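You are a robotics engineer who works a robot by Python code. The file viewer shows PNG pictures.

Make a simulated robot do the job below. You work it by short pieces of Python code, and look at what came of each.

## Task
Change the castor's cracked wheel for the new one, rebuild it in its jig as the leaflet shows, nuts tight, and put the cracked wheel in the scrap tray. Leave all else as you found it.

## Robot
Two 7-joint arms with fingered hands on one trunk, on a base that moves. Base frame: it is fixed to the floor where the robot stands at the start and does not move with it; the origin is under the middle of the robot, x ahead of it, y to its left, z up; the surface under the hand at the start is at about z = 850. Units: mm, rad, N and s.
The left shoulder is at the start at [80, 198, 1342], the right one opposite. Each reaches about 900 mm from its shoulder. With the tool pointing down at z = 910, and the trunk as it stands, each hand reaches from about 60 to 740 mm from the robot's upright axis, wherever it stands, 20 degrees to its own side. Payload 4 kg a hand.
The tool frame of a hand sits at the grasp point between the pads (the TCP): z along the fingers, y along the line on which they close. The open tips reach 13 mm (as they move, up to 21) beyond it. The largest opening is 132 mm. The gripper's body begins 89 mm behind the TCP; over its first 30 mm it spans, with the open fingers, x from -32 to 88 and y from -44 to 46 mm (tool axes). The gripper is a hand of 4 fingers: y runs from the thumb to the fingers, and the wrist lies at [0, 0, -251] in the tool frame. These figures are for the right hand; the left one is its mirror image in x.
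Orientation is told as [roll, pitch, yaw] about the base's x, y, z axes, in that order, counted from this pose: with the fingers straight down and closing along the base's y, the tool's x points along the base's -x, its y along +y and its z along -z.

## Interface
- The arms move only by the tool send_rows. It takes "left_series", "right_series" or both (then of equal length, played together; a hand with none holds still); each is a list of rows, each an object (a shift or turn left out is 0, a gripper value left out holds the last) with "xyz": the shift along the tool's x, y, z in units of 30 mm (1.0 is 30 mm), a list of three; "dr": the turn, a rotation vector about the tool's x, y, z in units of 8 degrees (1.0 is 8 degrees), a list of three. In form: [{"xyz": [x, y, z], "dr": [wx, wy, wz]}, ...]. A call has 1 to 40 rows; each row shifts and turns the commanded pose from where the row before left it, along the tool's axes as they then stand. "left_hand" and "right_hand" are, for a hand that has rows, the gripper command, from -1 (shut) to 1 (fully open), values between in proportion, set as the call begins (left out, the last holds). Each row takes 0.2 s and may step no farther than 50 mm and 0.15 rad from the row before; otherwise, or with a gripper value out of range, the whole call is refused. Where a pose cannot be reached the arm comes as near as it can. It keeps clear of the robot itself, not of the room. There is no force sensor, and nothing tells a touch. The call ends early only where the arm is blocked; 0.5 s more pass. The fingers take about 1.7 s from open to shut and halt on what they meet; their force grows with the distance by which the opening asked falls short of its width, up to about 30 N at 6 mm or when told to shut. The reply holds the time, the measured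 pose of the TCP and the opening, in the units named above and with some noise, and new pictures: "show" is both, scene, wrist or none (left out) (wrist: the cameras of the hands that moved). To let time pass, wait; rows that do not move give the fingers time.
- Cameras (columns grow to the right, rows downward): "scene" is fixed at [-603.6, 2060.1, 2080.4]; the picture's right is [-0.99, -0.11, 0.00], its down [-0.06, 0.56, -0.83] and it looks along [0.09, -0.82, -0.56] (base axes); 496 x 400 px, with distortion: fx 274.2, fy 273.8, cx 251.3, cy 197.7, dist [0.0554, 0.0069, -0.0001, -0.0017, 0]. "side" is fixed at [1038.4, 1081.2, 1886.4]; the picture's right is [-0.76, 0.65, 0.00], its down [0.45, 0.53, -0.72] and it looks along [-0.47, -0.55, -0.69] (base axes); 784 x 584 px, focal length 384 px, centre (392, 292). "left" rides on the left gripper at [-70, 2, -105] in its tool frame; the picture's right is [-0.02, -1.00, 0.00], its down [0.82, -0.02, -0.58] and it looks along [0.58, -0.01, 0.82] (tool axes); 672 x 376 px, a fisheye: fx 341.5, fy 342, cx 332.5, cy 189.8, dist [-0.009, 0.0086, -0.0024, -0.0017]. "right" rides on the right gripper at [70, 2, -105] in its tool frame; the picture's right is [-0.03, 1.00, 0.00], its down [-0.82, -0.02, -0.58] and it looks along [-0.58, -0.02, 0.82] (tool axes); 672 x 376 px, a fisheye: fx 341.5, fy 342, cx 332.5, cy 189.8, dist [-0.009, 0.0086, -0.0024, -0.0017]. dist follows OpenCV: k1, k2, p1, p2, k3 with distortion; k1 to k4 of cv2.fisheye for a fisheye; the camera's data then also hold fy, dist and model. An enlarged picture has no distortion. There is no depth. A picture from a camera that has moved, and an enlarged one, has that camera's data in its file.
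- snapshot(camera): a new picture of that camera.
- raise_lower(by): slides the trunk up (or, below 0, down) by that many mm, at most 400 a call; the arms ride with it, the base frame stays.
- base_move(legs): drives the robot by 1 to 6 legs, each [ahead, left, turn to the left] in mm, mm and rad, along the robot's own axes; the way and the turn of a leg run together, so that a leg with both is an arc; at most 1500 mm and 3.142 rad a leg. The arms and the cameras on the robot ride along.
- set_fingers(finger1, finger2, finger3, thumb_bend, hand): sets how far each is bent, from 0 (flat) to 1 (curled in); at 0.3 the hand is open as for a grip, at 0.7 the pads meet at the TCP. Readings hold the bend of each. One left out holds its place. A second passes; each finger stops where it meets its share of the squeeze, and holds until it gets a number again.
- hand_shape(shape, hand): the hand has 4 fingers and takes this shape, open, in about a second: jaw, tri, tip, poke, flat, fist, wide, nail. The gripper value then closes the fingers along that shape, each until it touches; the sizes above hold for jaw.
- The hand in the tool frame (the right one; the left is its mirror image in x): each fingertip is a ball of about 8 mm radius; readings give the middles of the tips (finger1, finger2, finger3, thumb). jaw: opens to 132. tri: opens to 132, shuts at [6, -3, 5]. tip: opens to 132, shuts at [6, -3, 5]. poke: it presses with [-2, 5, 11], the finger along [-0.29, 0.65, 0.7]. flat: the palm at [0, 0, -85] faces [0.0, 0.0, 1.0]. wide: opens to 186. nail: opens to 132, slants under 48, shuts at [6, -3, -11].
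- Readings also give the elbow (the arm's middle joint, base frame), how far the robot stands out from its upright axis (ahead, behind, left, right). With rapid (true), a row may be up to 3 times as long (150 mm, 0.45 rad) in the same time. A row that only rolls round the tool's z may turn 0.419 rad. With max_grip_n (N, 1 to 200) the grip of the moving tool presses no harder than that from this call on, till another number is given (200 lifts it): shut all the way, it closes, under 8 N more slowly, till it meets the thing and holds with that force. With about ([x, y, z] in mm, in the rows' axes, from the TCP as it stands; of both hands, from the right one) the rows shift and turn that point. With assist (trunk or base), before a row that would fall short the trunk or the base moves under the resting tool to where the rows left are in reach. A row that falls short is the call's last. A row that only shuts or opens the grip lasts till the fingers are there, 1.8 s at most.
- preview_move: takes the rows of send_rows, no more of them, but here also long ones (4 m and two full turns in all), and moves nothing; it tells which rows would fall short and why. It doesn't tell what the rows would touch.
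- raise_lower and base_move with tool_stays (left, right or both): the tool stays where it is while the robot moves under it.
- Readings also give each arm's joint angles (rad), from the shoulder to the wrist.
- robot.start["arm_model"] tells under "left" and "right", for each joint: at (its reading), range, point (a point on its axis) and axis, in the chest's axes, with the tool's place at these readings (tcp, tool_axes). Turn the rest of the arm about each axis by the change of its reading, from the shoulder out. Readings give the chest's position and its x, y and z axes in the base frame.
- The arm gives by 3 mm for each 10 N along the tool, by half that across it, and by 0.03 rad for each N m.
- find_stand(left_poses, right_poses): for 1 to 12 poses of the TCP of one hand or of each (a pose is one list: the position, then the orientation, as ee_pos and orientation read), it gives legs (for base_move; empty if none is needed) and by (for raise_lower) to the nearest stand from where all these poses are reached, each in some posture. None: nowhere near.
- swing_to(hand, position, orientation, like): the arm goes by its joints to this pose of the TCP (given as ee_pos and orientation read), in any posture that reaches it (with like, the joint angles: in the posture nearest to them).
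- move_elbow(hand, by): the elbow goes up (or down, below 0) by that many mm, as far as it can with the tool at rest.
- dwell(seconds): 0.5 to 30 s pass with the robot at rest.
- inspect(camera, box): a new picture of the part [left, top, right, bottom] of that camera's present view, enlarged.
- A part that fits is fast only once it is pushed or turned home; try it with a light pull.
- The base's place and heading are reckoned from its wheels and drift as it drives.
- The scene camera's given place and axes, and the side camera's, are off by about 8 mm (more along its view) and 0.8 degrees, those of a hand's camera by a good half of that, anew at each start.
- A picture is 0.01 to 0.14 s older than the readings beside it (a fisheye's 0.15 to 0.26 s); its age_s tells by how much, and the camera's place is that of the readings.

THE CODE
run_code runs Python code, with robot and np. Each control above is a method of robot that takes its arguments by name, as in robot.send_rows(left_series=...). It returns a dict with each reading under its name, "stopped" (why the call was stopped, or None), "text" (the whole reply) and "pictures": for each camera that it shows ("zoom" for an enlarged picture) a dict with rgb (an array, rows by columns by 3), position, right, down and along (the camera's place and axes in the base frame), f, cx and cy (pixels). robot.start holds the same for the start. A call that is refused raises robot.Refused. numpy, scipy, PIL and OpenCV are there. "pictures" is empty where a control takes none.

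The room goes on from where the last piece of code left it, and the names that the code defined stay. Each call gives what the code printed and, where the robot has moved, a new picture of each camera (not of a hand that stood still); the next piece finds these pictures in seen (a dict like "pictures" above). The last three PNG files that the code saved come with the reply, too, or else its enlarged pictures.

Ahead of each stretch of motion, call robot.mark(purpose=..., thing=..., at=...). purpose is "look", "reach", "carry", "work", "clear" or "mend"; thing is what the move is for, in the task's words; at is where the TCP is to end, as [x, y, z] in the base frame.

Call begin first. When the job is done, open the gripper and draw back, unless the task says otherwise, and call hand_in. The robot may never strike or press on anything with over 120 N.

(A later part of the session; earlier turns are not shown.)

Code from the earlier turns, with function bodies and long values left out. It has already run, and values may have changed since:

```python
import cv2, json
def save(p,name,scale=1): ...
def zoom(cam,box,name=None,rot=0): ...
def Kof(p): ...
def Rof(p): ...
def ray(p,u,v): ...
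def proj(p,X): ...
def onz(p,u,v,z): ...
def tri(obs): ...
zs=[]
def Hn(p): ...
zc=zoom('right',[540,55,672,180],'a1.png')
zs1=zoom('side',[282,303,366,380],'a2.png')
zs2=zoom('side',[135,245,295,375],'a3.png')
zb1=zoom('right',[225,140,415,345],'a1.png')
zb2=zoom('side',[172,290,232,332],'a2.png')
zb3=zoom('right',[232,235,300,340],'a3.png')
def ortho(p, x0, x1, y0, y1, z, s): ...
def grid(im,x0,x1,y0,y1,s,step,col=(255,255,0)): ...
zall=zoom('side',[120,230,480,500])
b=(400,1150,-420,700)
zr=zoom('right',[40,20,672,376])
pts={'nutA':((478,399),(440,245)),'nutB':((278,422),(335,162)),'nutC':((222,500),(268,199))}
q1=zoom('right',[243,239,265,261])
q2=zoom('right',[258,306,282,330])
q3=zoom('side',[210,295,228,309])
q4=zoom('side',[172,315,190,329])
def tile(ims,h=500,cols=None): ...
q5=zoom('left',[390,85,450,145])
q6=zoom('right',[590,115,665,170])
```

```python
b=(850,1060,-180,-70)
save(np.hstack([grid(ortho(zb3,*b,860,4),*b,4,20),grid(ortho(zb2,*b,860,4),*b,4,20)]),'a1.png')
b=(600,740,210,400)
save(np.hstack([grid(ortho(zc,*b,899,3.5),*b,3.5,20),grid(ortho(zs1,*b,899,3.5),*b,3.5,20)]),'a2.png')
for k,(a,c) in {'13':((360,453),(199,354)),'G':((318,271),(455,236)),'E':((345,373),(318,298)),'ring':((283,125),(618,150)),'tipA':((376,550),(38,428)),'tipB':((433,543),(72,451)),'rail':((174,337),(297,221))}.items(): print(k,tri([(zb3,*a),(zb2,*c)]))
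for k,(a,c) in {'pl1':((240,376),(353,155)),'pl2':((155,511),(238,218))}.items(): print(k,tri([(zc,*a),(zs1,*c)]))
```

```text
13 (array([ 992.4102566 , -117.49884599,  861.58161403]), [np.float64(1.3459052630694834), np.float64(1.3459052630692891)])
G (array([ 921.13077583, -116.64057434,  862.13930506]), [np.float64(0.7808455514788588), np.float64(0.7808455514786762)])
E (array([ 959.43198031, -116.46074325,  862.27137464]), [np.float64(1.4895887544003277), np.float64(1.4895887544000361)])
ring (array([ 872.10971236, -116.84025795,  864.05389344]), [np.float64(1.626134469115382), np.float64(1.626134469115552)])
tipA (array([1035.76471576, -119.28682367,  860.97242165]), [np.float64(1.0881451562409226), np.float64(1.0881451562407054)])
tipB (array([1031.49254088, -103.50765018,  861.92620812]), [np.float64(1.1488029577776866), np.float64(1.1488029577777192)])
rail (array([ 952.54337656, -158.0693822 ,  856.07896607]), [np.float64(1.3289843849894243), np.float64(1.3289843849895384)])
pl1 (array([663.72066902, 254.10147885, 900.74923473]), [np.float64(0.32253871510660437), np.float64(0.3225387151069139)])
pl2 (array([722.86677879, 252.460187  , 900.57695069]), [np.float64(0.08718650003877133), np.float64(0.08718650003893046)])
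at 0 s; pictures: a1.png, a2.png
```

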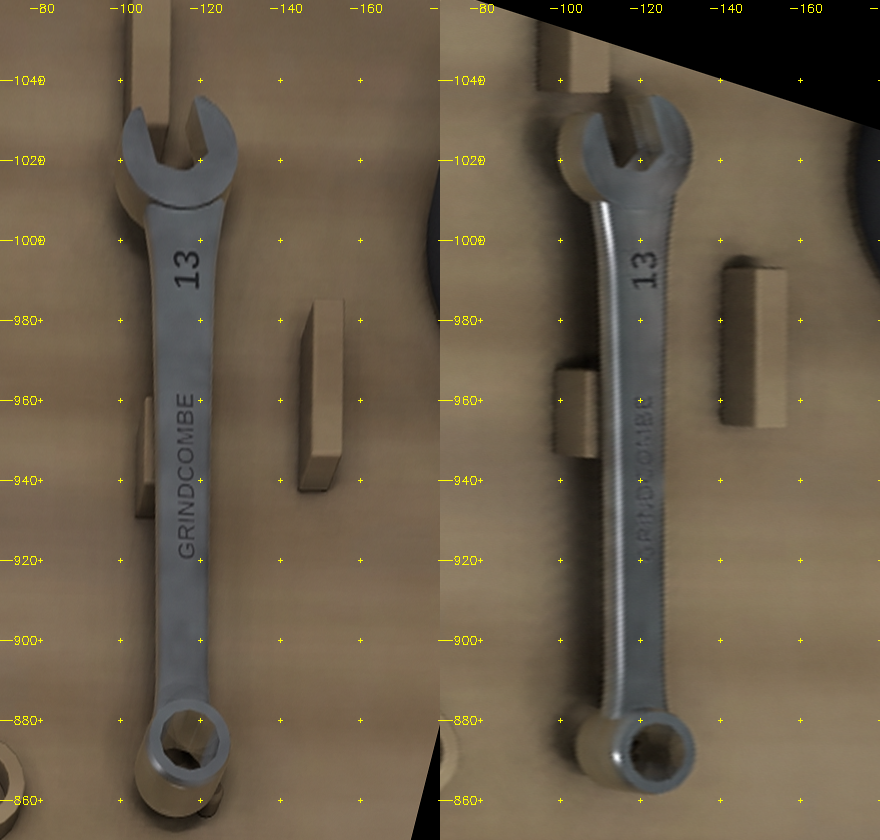

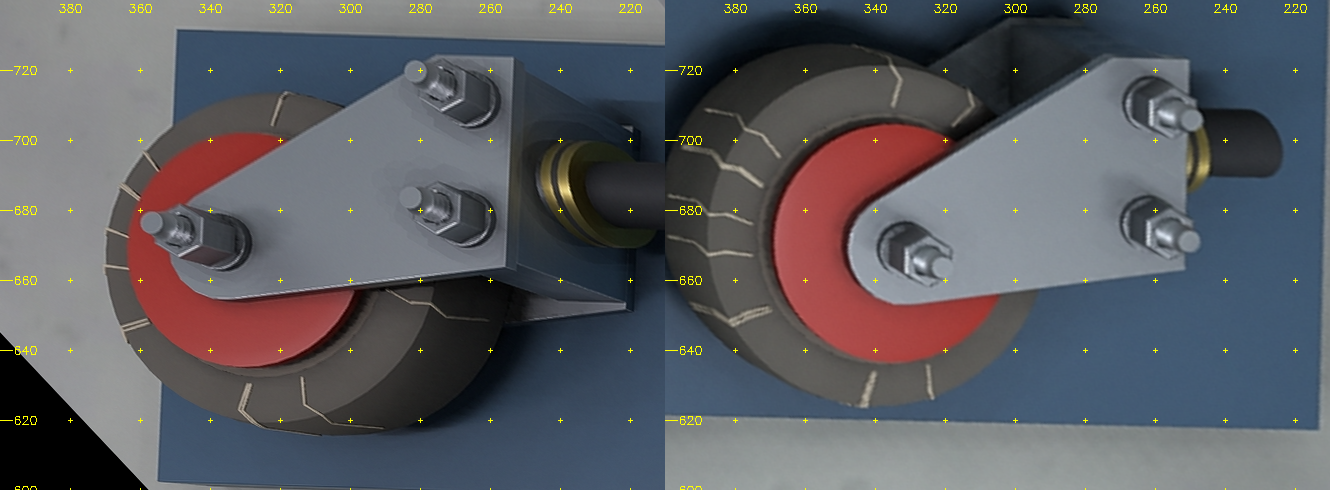

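```python
zq=zoom('scene',[60,130,260,330],'a1.png')
zq2=zoom('side',[340,270,500,540],'a2.png')
for L,R in [([[670,333,910,0,0,0],[711,263,910,0,0,0],[756,-60,870,0,0,0],[811,-60,870,0,0,0]],[[905,-117,862,0,0,0],[600,200,910,0,0,0]]),
            ([[670,333,910,0,0,0],[711,263,910,0,0,0],[756,-60,870,0,0,0],[811,-60,870,0,0,0],[990,170,900,0,0,0]],[[905,-117,862,0,0,0],[600,200,910,0,0,0],[1010,-240,875,0,0,0]]),
            (None,[[1010,-240,875,0,0,0]]),(None,[[905,-117,862,0,0,0]])]:
    kw={}
    if L: kw['left_poses']=L
    if R: kw['right_poses']=R
    try: print(robot.find_stand(**kw)['text'])
    except Exception as e: print('E',e)
```

```text
legs: None
by: None
legs: None
by: None
legs: None
by: None
legs: [[150.0, -75.0, 0.0], [0.0, 0.0, 1.047]]
by: -200.0
at 0 s; pictures: scene, side, a1.png, a2.png
```

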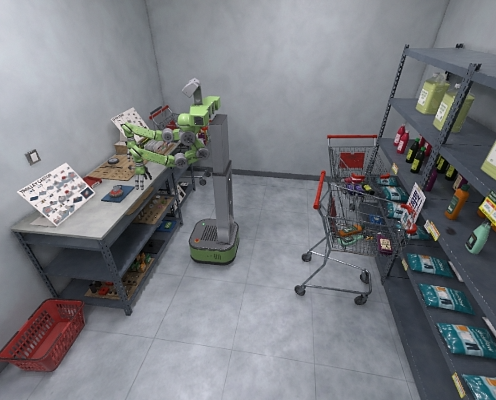

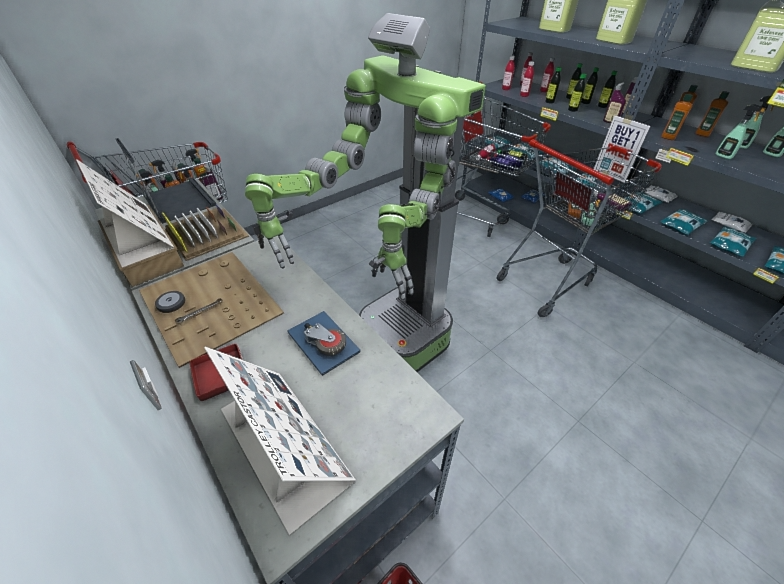

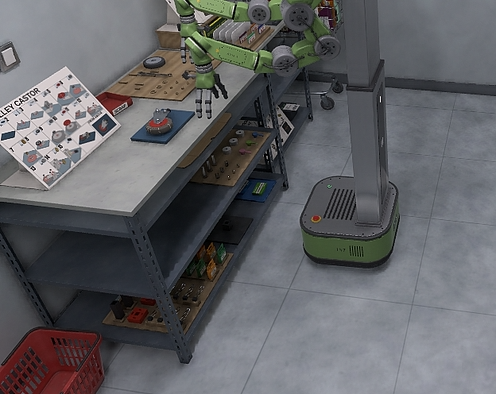

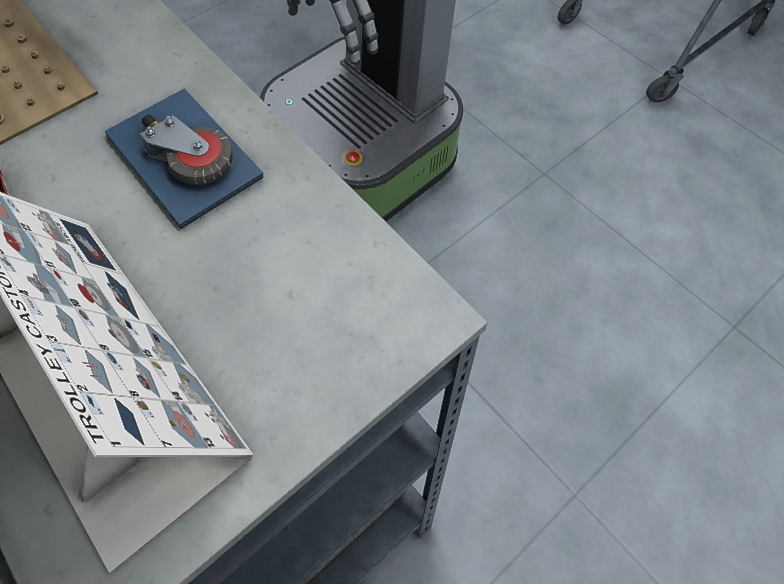

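```python
from scipy.spatial.transform import Rotation as Rot
from scipy.optimize import least_squares
AM=robot.start['arm_model']
R0=np.diag([-1.,1,-1])
def rpy2R(o): return Rot.from_euler('xyz',o).as_matrix()@R0
def R2rpy(R): return Rot.from_matrix(R@R0).as_euler('xyz')
def rv(v): return Rot.from_rotvec(v).as_matrix()
def Rz(a): return rv([0,0,a])
def fk(h,q,full=False):
    m=AM[h];R=np.eye(3);t=np.zeros(3);P=[]
    for i in range(7):
        a=np.array(m['axis'][i]);a=a/np.linalg.norm(a);p=np.array(m['point'][i])
        P.append(R@p+t)
        Ri=rv(a*(q[i]-m['at'][i]));ti=p-Ri@p
        t=R@ti+t;R=R@Ri
    T=np.array(m['tool_axes']).T
    if full: return R@np.array(m['tcp'])+t,R@T,P
    return R@np.array(m['tcp'])+t,R@T
def ik(h,p,R,chest,head=0,q0=None,margin=0.03,w=1e-3):
    m=AM[h];rg=np.array(m['range']);q0=np.clip(np.array(m['at'] if q0 is None else q0),rg[:,0]+margin+1e-4,rg[:,1]-margin-1e-4)
    pc=Rz(-head)@(np.array(p)-chest);Rc=Rz(-head)@R
    def f(q):
        a,B=fk(h,q);return np.r_[(a-pc),300*Rot.from_matrix(B@Rc.T).as_rotvec(),w*300*(q-q0)]
    s=least_squares(f,q0,bounds=(rg[:,0]+margin,rg[:,1]-margin),max_nfev=60)
    return s.x,np.linalg.norm(s.fun[:6])
# base footprint from pictures
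for uv in [(302,237),(385,245),(398,215)]: print(onz(zq,*uv,250).round())
print(onz(zq,187,363,0).round(), onz(zq,135,215,850).round(), onz(zq2,487,324,850).round(), onz(zq2,428,537,0).round())
for uv in [(262,95),(365,187),(463,110),(330,42)]: print(onz(zq2,*uv,290).round())
for dz in (0,-100,-200):
  ch=np.array([205,60,1341+dz])
  for nm,h,p,lean in [('span','right',[900,-117,862],0),('wheel','right',[1010,-240,875],0),('wheel','right',[1010,-240,875],0.3),('wheel','right',[1010,-240,875],0.5),('tray','left',[970,170,900],0),('tray','left',[970,170,900],0.3),('plate','left',[990,-10,865],0),('peg','left',[756,-120,865],0),('peg','left',[811,-64,865],0),('nut','left',[670,333,910],0),('nut','right',[670,333,910],0)]:
    q,e=ik(h,p,rpy2R([0,-lean,0]),ch)
    print(dz,nm,h,lean,round(e,1),q.round(2))
```

```text
[171. 306. 250.]
[-223.  312.  250.]
[-252.  107.  250.]
[537. 836.   0.] [493. 846. 850.] [526. 800. 850.] [546. 805.   0.]
[ 215. -169.  290.]
[208. 227. 290.]
[-148.  209.  290.]
[ -51. -208.  290.]
0 span right 0 9.8 [-0.03  1.21 -0.21  0.33  2.68  1.56  1.14]
0 wheel right 0 94.3 [ 0.14  1.26 -0.21  0.33  2.74  1.41  1.03]
0 wheel right 0.3 45.0 [ 0.14  1.2  -0.21  0.39  2.83  1.18  1.1 ]
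0 wheel right 0.5 29.4 [ 0.13  1.06 -0.21  0.59  2.83  1.1   1.16]
0 tray left 0 56.8 [-0.13  1.29 -0.21  0.33  0.45 -1.54  2.15]
0 tray left 0.3 4.2 [-0.14  1.25 -0.21  0.33  0.3  -1.26  2.08]
0 plate left 0 113.3 [-0.36  1.25 -0.21  0.33  0.39 -1.36  2.31]
0 peg left 0 0.0 [-0.67  1.12 -0.09  0.34  0.49 -1.63  2.73]
0 peg left 0 9.0 [-0.54  1.22 -0.21  0.33  0.47 -1.57  2.58]
0 nut left 0 0.0 [ 0.19 -0.36  1.24  0.99  0.9  -2.39  2.28]
0 nut right 0 0.0 [-0.88  1.01  0.05  0.5   2.54  1.89  1.85]
-100 span right 0 0.0 [-0.03  1.01  0.16  0.49  2.46  2.04  0.92]
-100 wheel right 0 75.6 [ 0.14  1.4  -0.21  0.33  2.65  1.63  0.94]
-100 wheel right 0.3 21.7 [ 0.15  1.37 -0.21  0.33  2.8   1.36  1.02]
-100 wheel right 0.5 0.0 [ 0.17  1.07 -0.06  0.65  2.83  1.39  1.  ]
-100 tray left 0 40.6 [-0.12  1.43 -0.21  0.33  0.55 -1.77  2.24]
-100 tray left 0.3 0.0 [-0.14  1.    0.28  0.41  0.47 -1.67  2.22]
-100 plate left 0 93.5 [-0.36  1.39 -0.21  0.33  0.46 -1.57  2.39]
-100 peg left 0 0.0 [-0.67  0.85  0.43  0.39  0.7  -2.07  2.94]
-100 peg left 0 0.0 [-0.54  0.99  0.27  0.37  0.66 -2.    2.78]
-100 nut left 0 0.0 [ 0.19 -0.39  1.6   0.82  1.18 -2.73  2.55]
-100 nut right 0 0.0 [-0.88  0.95  0.25  0.63  2.29  2.31  1.6 ]
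-200 span right 0 0.0 [-0.04  1.03  0.35  0.48  2.25  2.37  0.72]
-200 wheel right 0 68.1 [ 0.14  1.54 -0.21  0.33  2.56  1.84  0.85]
-200 wheel right 0.3 12.2 [ 0.15  1.53 -0.21  0.33  2.72  1.58  0.95]
-200 wheel right 0.5 0.0 [0.17 1.02 0.24 0.61 2.72 1.66 0.91]
-200 tray left 0 35.9 [-0.12  1.58 -0.21  0.33  0.66 -1.99  2.35]
-200 tray left 0.3 0.0 [-0.14  1.08  0.39  0.42  0.59 -1.94  2.33]
-200 plate left 0 84.8 [-0.36  1.53 -0.21  0.33  0.55 -1.77  2.48]
-200 peg left 0 6.6 [-0.67  0.95  0.72  0.06  0.76 -2.16  2.97]
-200 peg left 0 0.0 [-0.54  1.02  0.45  0.35  0.85 -2.31  2.96]
-200 nut left 0 60.6 [ 0.2  -0.25  1.63  0.76  1.27 -2.83  2.64]
-200 nut right 0 0.0 [-0.88  1.05  0.37  0.56  2.05  2.64  1.36]
at 0 s; pictures: none, as the robot has not moved
```

```python
zl=zoom('left',[340,40,560,230],'a1.png')
zq3=zoom('side',[352,285,460,375])
zq4=zoom('left',[500,0,672,80],'a3.png')
def blob(p,mask):
    n,lab,st,c=cv2.connectedComponentsWithStats(mask.astype(np.uint8)); i=1+np.argmax(st[1:,4]); return c[i]
def red(p):
    a=p['rgb'].astype(int); return (a[...,0]>120)&(a[...,1]<60)&(a[...,2]<70)
e1=blob(zl,red(zl)); m=red(zq3); m[:,:200]=0; e2=blob(zq3,m)
X,e=tri([(zl,*e1),(zq3,*e2)]); print(X,e)
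b=(-300,600,-350,350); z=X[2]-20
save(np.hstack([grid(ortho(zl,*b,z,.9),*b,.9,50),grid(ortho(zq3,*b,z,.9),*b,.9,50)]),'a2.png')
```

```text
[161.62878691 140.02470135 290.94505766] [np.float64(5.695522787365426), np.float64(5.695522787365379)]
at 0 s; pictures: a1.png, a3.png, a2.png
```

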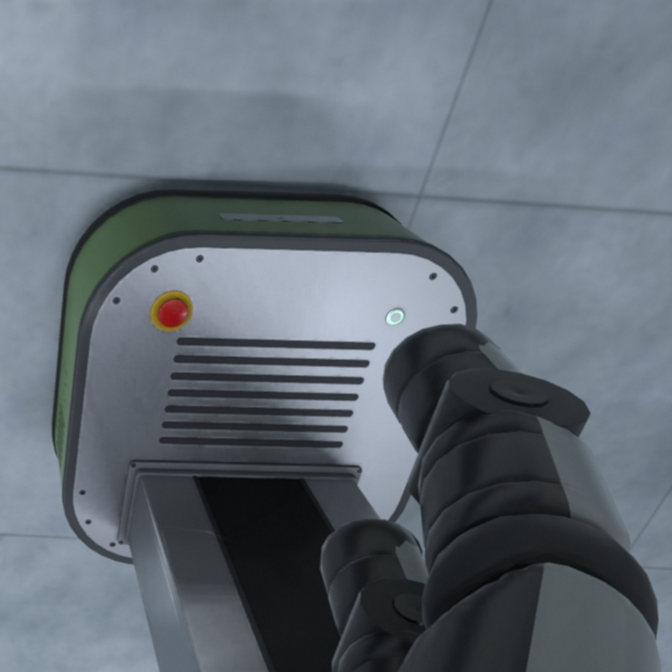

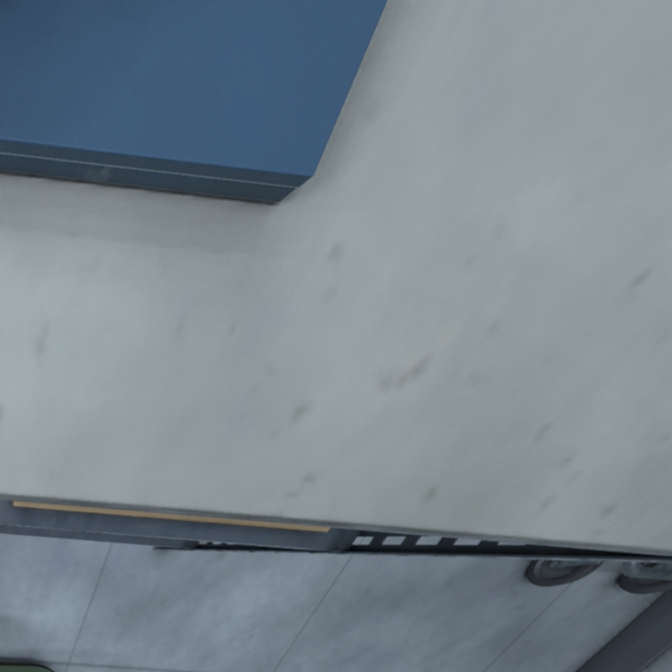

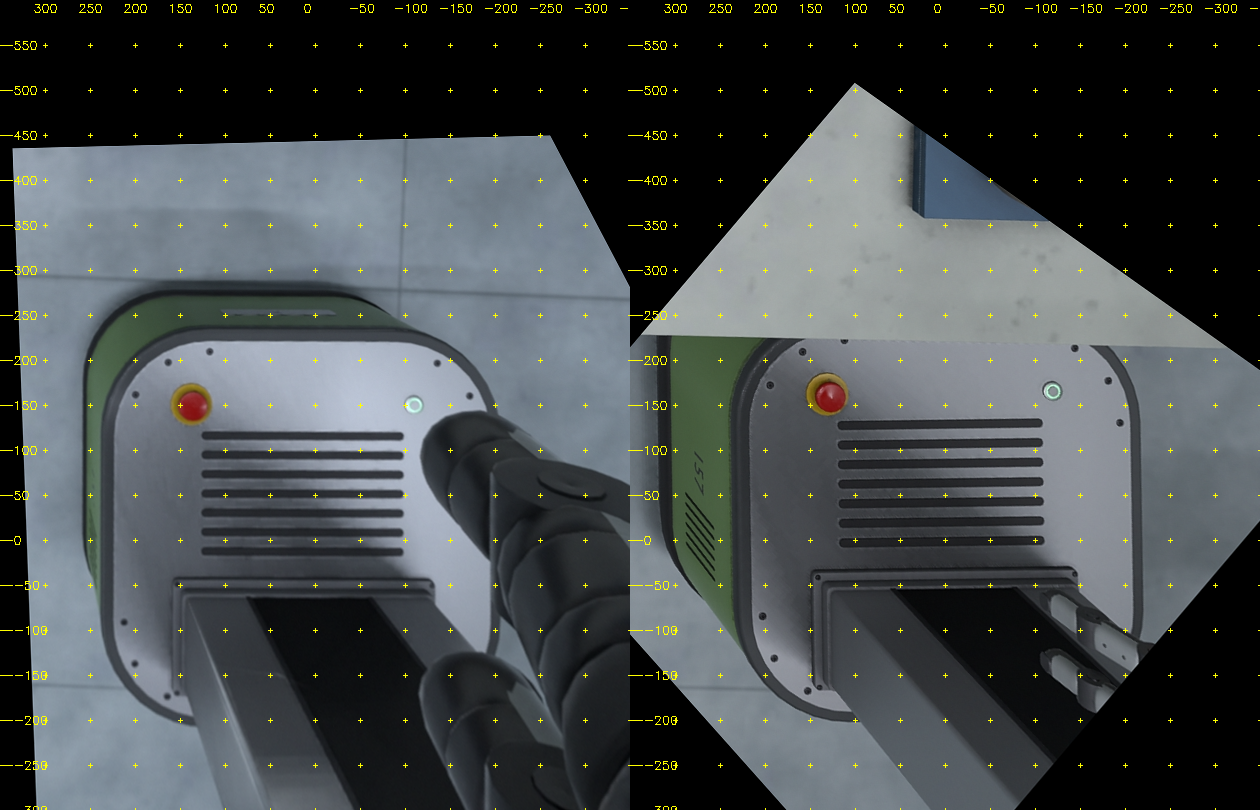

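```python
print(np.array([z['position'] for z in zs[:6]]), np.array([z['along'] for z in zs[:6]]))
r=robot.snapshot(camera='right'); print(r.keys(), r['text']); print({k:v for k,v in r['pictures']['right'].items() if k!='rgb'})
# reference pictures of the start state
REF={'side':robot.snapshot(camera='side')['pictures']['side'],'jig':zoom('side',[282,303,366,380]),'board':zoom('side',[135,245,295,375]),'span':zoom('side',[172,290,232,332])}
ST={}
def upd(r):
    ST.update({k:v for k,v in r.items() if k not in('pictures','text')}); return r
upd(robot.start)
robot.mark(purpose='reach',thing='the bench with the castor and the spanner',at=[872,-11,1043])
r=upd(robot.base_move(legs=[[230,0,0]])); print(r['text'])
```

```text
[[ 572.   -10.4 1148.9]
 [ 572.   -10.4 1148.9]
 [ 572.   -10.4 1148.9]
 [ 572.   -10.4 1148.9]
 [ 572.   -10.4 1148.9]
 [ 572.   -10.4 1148.9]] [[ 0.5779 -0.0156 -0.8159]
 [ 0.5779 -0.0156 -0.8159]
 [ 0.5779 -0.0156 -0.8159]
 [ 0.5779 -0.0156 -0.8159]
 [ 0.5779 -0.0156 -0.8159]
 [ 0.5779 -0.0156 -0.8159]]
dict_keys(['stopped', 'text', 'taken', 'pictures']) taken
{'position': array([ 572. ,  -10.4, 1148.9]), 'right': array([ 2.630e-02,  9.997e-01, -4.000e-04]), 'down': array([ 0.8157, -0.0212,  0.5781]), 'along': array([ 0.5779, -0.0156, -0.8159]), 'f': 341.5, 'cx': 332.5, 'cy': 189.8, 'fy': 342.0, 'dist': array([-0.009 ,  0.0086, -0.0024, -0.0017]), 'model': 'fisheye', 'age_s': 0.23}
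time_s: 6.4
left_ee_pos: [629.0, 351.4, 1008.5]
left_orientation: [-0.001, 0.0, -0.002]
left_grip_width: 132.0
left_shape: jaw
left_bend: [0.3, 0.3, 0.3, 0.3]
left_fingertips: [[-17.9, 73.7, 5.6], [18.1, 74.2, 4.6], [17.6, -73.7, 5.7], [-18.2, -74.7, 5.1]]
left_joint angles: [0.438, -0.593, 1.667, 0.972, 1.236, -2.796, 2.367]
left_elbow: [365.8, 228.6, 1154.9]
right_ee_pos: [861.7, -11.2, 1043.3]
right_orientation: [-0.002, 0.001, -0.003]
right_grip_width: 132.0
right_shape: jaw
right_bend: [0.3, 0.3, 0.3, 0.3]
right_fingertips: [[18.2, 73.5, 4.9], [-17.8, 74.0, 4.7], [-18.5, -73.9, 5.2], [18.6, -74.4, 4.8]]
right_joint angles: [-0.323, 0.794, 0.541, 0.609, 2.133, 2.529, 0.885]
right_elbow: [577.0, -107.3, 1217.1]
trunk travel left (down, up): [-751.0, 89.0]
robot x, y, heading: [216.1, -0.5, -0.001]
stands out: [702.0, 275.0, 434.0, 282.0]
chest position: [223.4, 2.1, 1341.9]
chest axes: [[1.0, -0.0021, -0.0026], [0.0021, 1.0, -0.0009], [0.0026, 0.0009, 1.0]]
stopped in leg 1: the robot was blocked (the scanner: something stands in the base's way); the commanded pose is now the measured one
at 6 s; pictures: scene, right, left, side, 059_zoom.png, 060_zoom.png, 061_zoom.png
```

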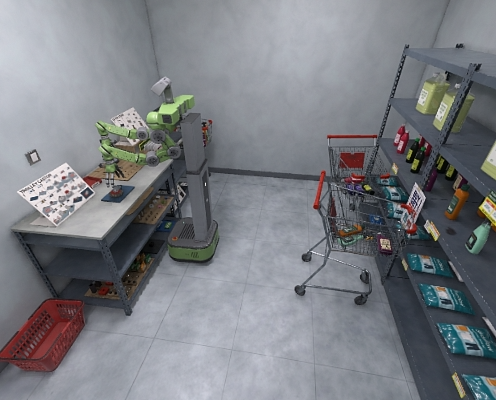

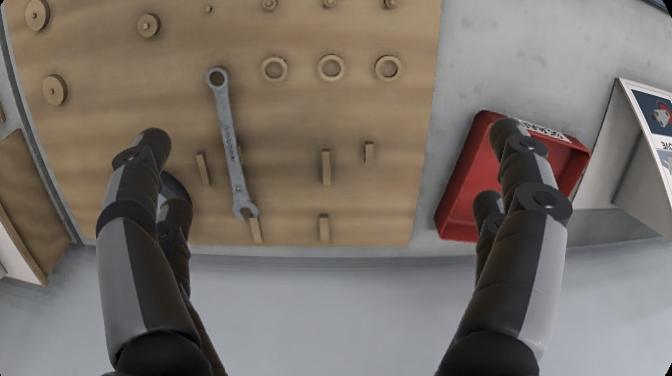

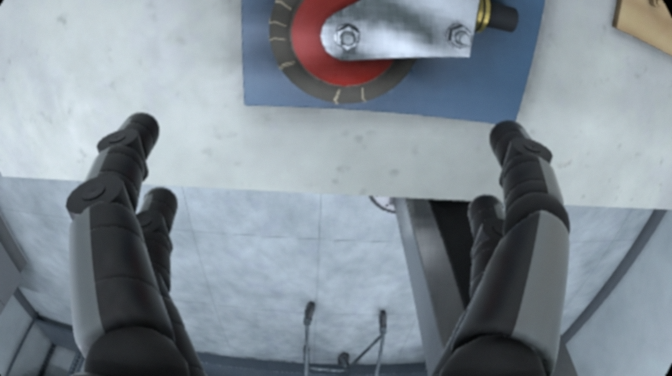

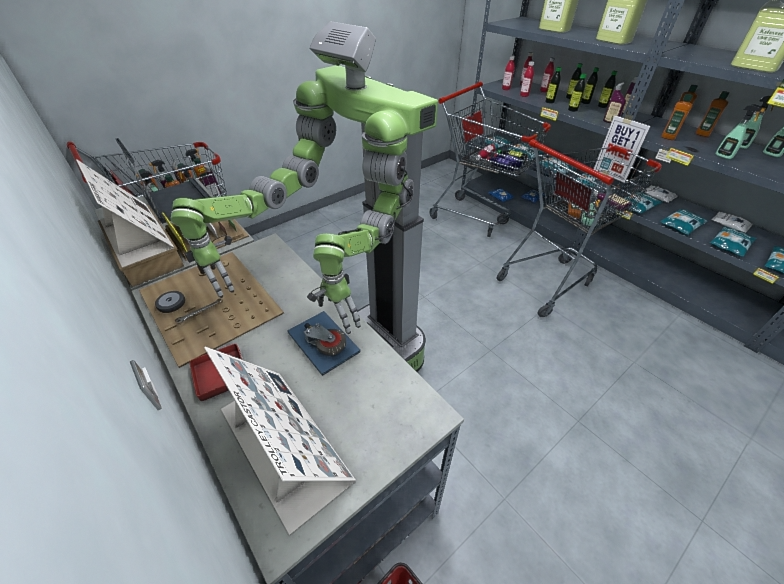

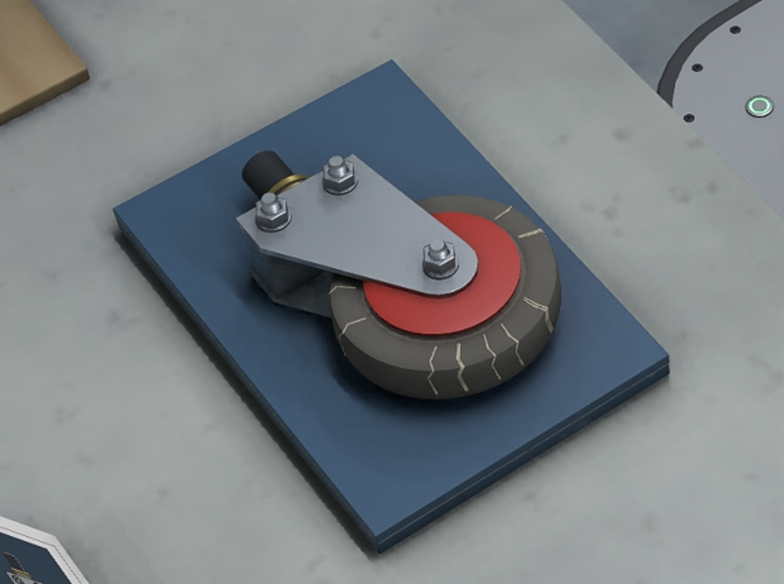

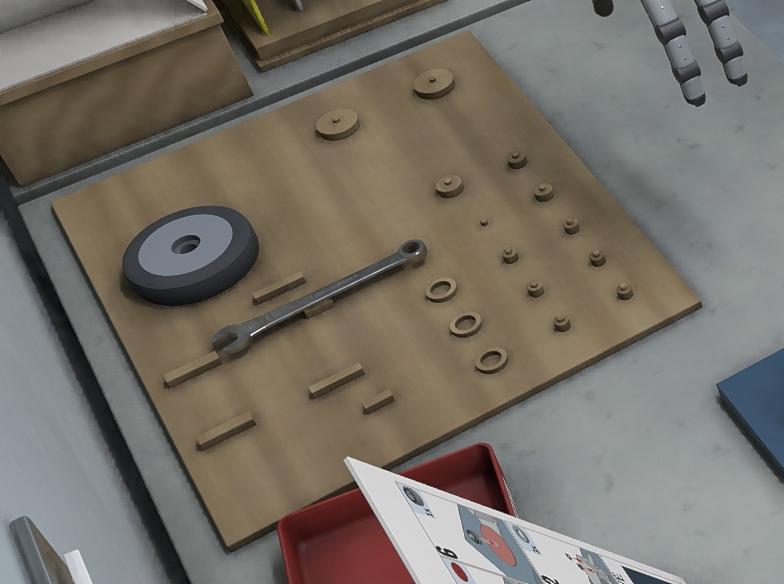

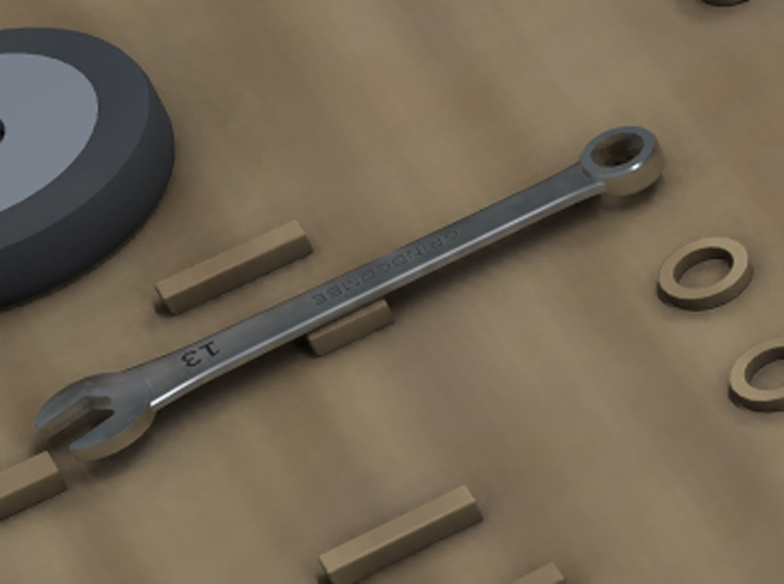

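```python
VIEW=[]  # all hand-camera views with the pose read
def pose(h): return np.array(ST[h+'_ee_pos'],float), rpy2R(ST[h+'_orientation'])
FISH=dict(fx=341.5,fy=342.,cx=332.5,cy=189.8,k=[-0.009,0.0086,-0.0024,-0.0017])
def campose(cam):
    p=robot.snapshot(camera=cam)['pictures'][cam]; return p
def rawpix(p,X):
    d=Rof(p)@(np.asarray(X,float)-p['position'])
    if p.get('model')=='fisheye':
        r=np.hypot(d[0],d[1]);th=np.arctan2(r,d[2]);k=p['dist']
        td=th*(1+k[0]*th**2+k[1]*th**4+k[2]*th**6+k[3]*th**8)
        return np.array([p['cx']+p['f']*td*d[0]/r,p['cy']+p['fy']*td*d[1]/r])
    return np.array([p['cx']+p['f']*d[0]/d[2],p['cy']+p['f']*d[1]/d[2]])
def zat(cam,X,half,name=None):
    p=campose(cam); u,v=rawpix(p,X); H,W=p['rgb'].shape[:2]
    hp=half*p['f']/np.linalg.norm(np.asarray(X)-p['position'])
    box=[max(0,u-hp),max(0,v-hp),min(W,u+hp),min(H,v+hp)]
    z=zoom(cam,box,name); z['cam']=cam
    if cam in('left','right'): z['pose']=pose(cam)
    return z
l1=zoom('left',[300,0,500,70],'a1.png'); l1['pose']=pose('left'); l1['cam']='left'
r1=zat('right',[950,-117,862],100,'a2.png')
r2=zoom('right',[190,0,410,95],'a3.png'); r2['pose']=pose('right'); r2['cam']='right'
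print(l1['f'],r1['f'],r2['f'])
for h,z in (('left',l1),('right',r1)):
    p,R=pose(h); print(R.T@(z['position']-p), (Rof(z)@R).round(4))
```

```text
940.1 945.4 882.2
[ -71.1966576     1.63819585 -104.2016903 ] [[-2.470e-02 -9.997e-01  5.000e-04]
 [ 8.142e-01 -2.040e-02 -5.804e-01]
 [ 5.803e-01 -1.380e-02  8.143e-01]]
[  68.81485646    2.88341694 -105.23721508] [[-2.420e-02  9.997e-01 -5.000e-04]
 [-8.161e-01 -2.010e-02 -5.775e-01]
 [-5.774e-01 -1.340e-02  8.164e-01]]
at 6 s; pictures: a1.png, a2.png, a3.png
```

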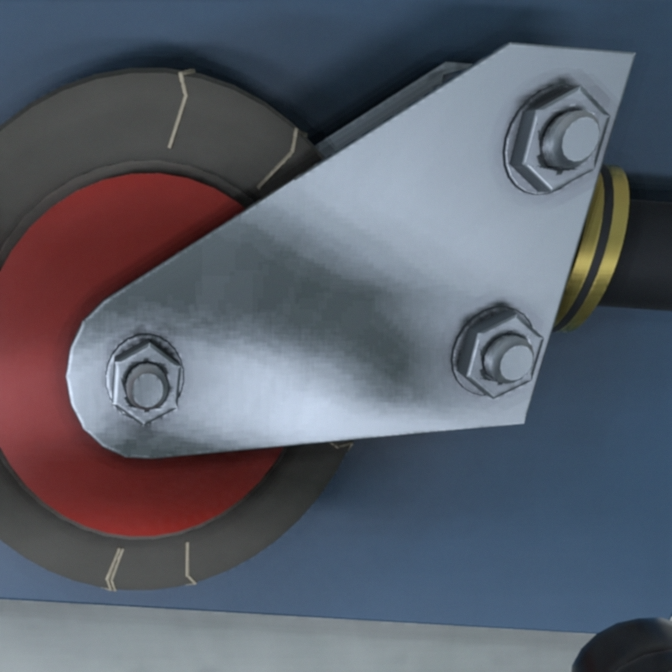

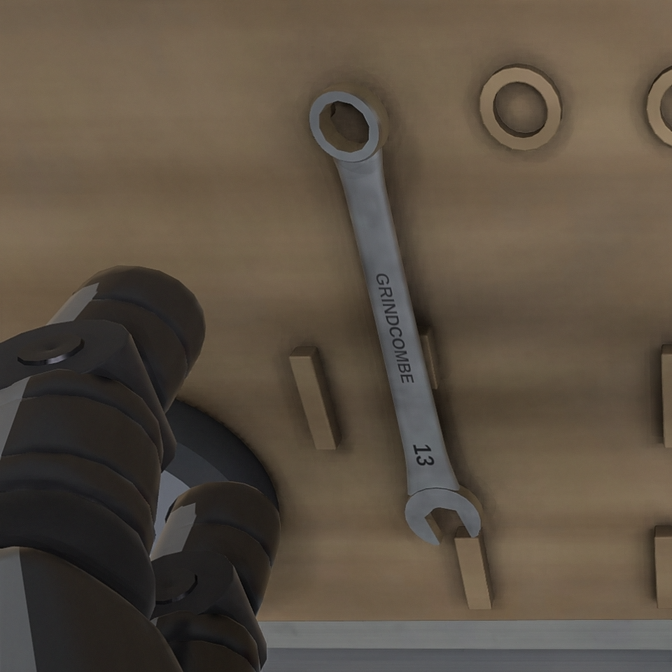

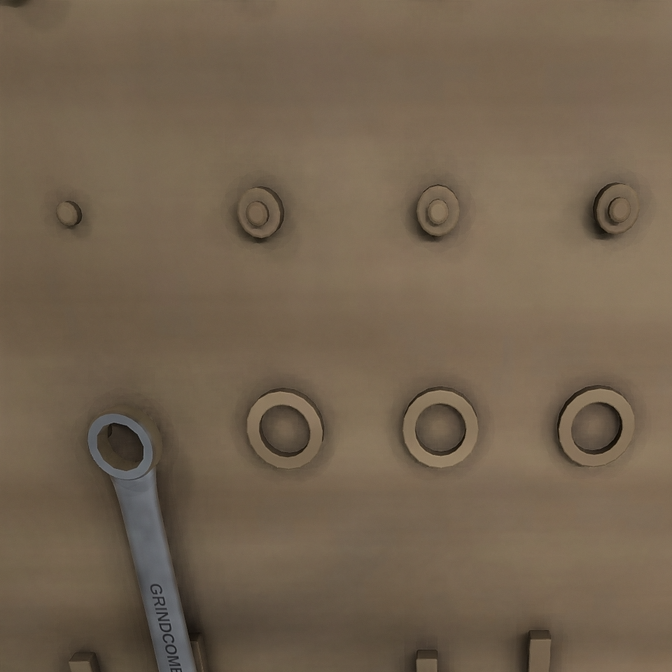

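```python
for k,(a,c) in {'13':((360,453),(423,455)),'G':((318,271),(382,279)),'E':((345,373),(407,380)),'ring':((283,125),(343,126)),'tipA':((376,550),(436,544)),'tipB':((433,543),(474,537)),'bring':((523,87),(520,109))}.items(): print(k,tri([(zb3,*a),(r1,*c)]))
for k,(a,c) in {'p5':((525,230),(619,210)),'p6':((388,230),(437,212)),'p7':((251,231),(257,214))}.items(): print(k,tri([(zb1,*a),(r2,*c)]))
for k,(a,c,d) in {'A':((478,399),(440,245),(147,386)),'B':((278,422),(335,162),(516,362)),'C':((222,500),(268,199),(580,139)),'pl1':((240,376),(353,155),(524,423)),'pl2':((155,511),(238,218),(635,53))}.items(): print(k,tri([(zc,*a),(l1,*d)]),tri([(zs1,*c),(l1,*d)]))
la=zoom('left',[326,16,370,60]);lb=zoom('left',[440,14,484,58]);lc=zoom('left',[440,0,484,20])
ims=[]
for z,(x,y) in ((la,(669,333)),(lb,(677,264)),(l1,(711,263))):
    b=(x-15,x+15,y-15,y+15); ims.append(grid(ortho(z,*b,909,15),*b,15,5))
save(np.hstack(ims),'a1.png')
b=(850,1060,-180,-70)
save(grid(ortho(r1,*b,866,4),*b,4,20),'a2.png')
```

```text
13 (array([ 993.50704726, -115.47112926,  858.99674878]), [np.float64(1.682842945340863), np.float64(1.6828429453407698)])
G (array([ 921.61400947, -114.89927263,  860.42610079]), [np.float64(1.584532367625899), np.float64(1.5845323676258252)])
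E (array([ 960.76128138, -114.63950364,  859.34582293]), [np.float64(1.4880253739731402), np.float64(1.4880253739731815)])
ring (array([ 871.48768586, -114.74033963,  862.51600934]), [np.float64(1.179024160789858), np.float64(1.1790241607898453)])
tipA (array([1037.12622385, -117.99681137,  858.74571707]), [np.float64(1.0832505962959753), np.float64(1.0832505962960401)])
tipB (array([1033.40957359, -102.10704586,  859.29998647]), [np.float64(1.2076591378638764), np.float64(1.2076591378639163)])
bring (array([870.21237271, -63.41826445, 853.94514642]), [np.float64(1.5244293811956147), np.float64(1.524429381195596)])
p5 (array([811.64370017,  38.23281424, 860.6152954 ]), [np.float64(1.9017110416195027), np.float64(1.901711041619484)])
p6 (array([810.82978445, -12.12279825, 859.68841018]), [np.float64(1.6904275822316948), np.float64(1.6904275822317034)])
p7 (array([809.97428311, -62.4960441 , 859.43213697]), [np.float64(1.6605579850242083), np.float64(1.6605579850242345)])
A (array([667.94723583, 341.43525259, 909.81382126]), [np.float64(3.9276136994328787), np.float64(3.9276136994328703)]) (array([669.90611715, 342.8440445 , 925.55312433]), [np.float64(2.9518546590706065), np.float64(2.9518546590706047)])
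B (array([674.24155914, 269.88481154, 910.88641344]), [np.float64(4.193462095894948), np.float64(4.193462095895)]) (array([676.65665065, 274.19801226, 923.78377805]), [np.float64(5.022575795671442), np.float64(5.022575795671431)])
C (array([708.82261168, 268.15057972, 909.90121716]), [np.float64(3.775597500392323), np.float64(3.7755975003925366)]) (array([708.80594436, 268.44984069, 915.70024978]), [np.float64(4.911657911771015), np.float64(4.911657911771009)])
pl1 (array([660.65442313, 259.44045776, 897.47310187]), [np.float64(4.32481098597496), np.float64(4.32481098597507)]) (array([663.9294275 , 265.31657812, 912.07623266]), [np.float64(4.757228998600843), np.float64(4.757228998600973)])
pl2 (array([721.47122865, 256.86701696, 896.703425  ]), [np.float64(3.638686954839577), np.float64(3.6386869548395735)]) (array([720.6026955 , 256.84612893, 900.98190463]), [np.float64(4.19348269277552), np.float64(4.193482692775579)])
at 6 s; pictures: a1.png, a2.png
```

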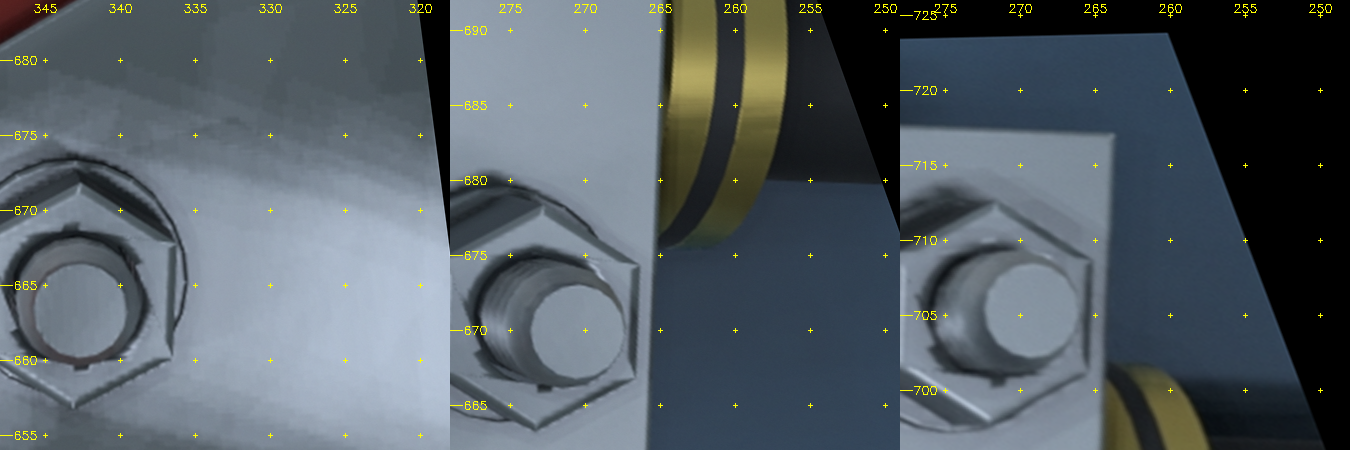

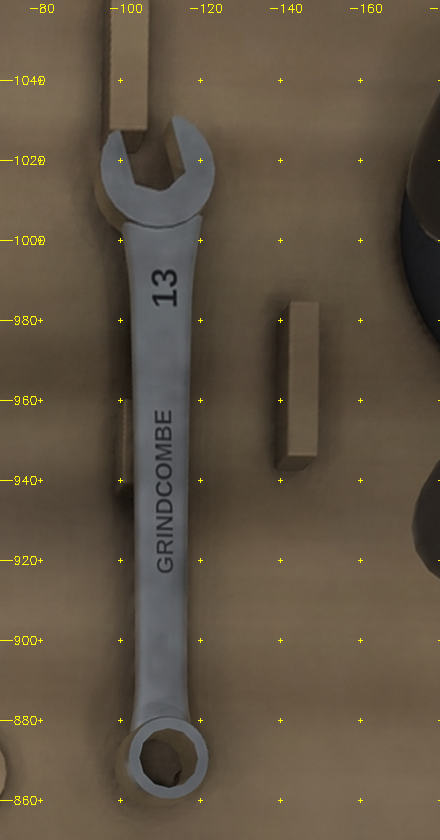

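```python
def tipsW(h):
    p,R=pose(h); return [p+R@np.array(t) for t in ST[h+'_fingertips']]
def drawball(z,im,X,r=8,col=(0,255,0)):
    d=X-z['position'];L=np.linalg.norm(d);d/=L
    a=np.cross(d,[0.3,0.2,1]);a/=np.linalg.norm(a);b=np.cross(d,a)
    P=np.array([proj(z,X+r*(a*np.cos(t)+b*np.sin(t))) for t in np.linspace(0,2*np.pi,60)])
    cv2.polylines(im,[np.int32(P*16)],True,col,1,cv2.LINE_AA,4)
def gam(im,g=0.6): return (255*(im/255.)**g).astype(np.uint8)
FT={}
for h,nm in (('right','a1.png'),('left','a2.png')):
    ims=[];FT[h]=[]
    for X in tipsW(h):
        z=zat(h,X,22); FT[h].append(z); im=gam(z['rgb']); drawball(z,im,X); ims.append(im)
    save(np.vstack([tile(ims[:2],560),tile(ims[2:],560)]),nm)
ims=[]
for h in('right','left'):
    z=zat('side',pose(h)[0]+[0,0,40],110); im=z['rgb'].copy()
    for X in tipsW(h): drawball(z,im,X)
    ims.append(im)
save(tile(ims,584),'a3.png')
```

```text
at 6 s; pictures: a1.png, a2.png, a3.png
```

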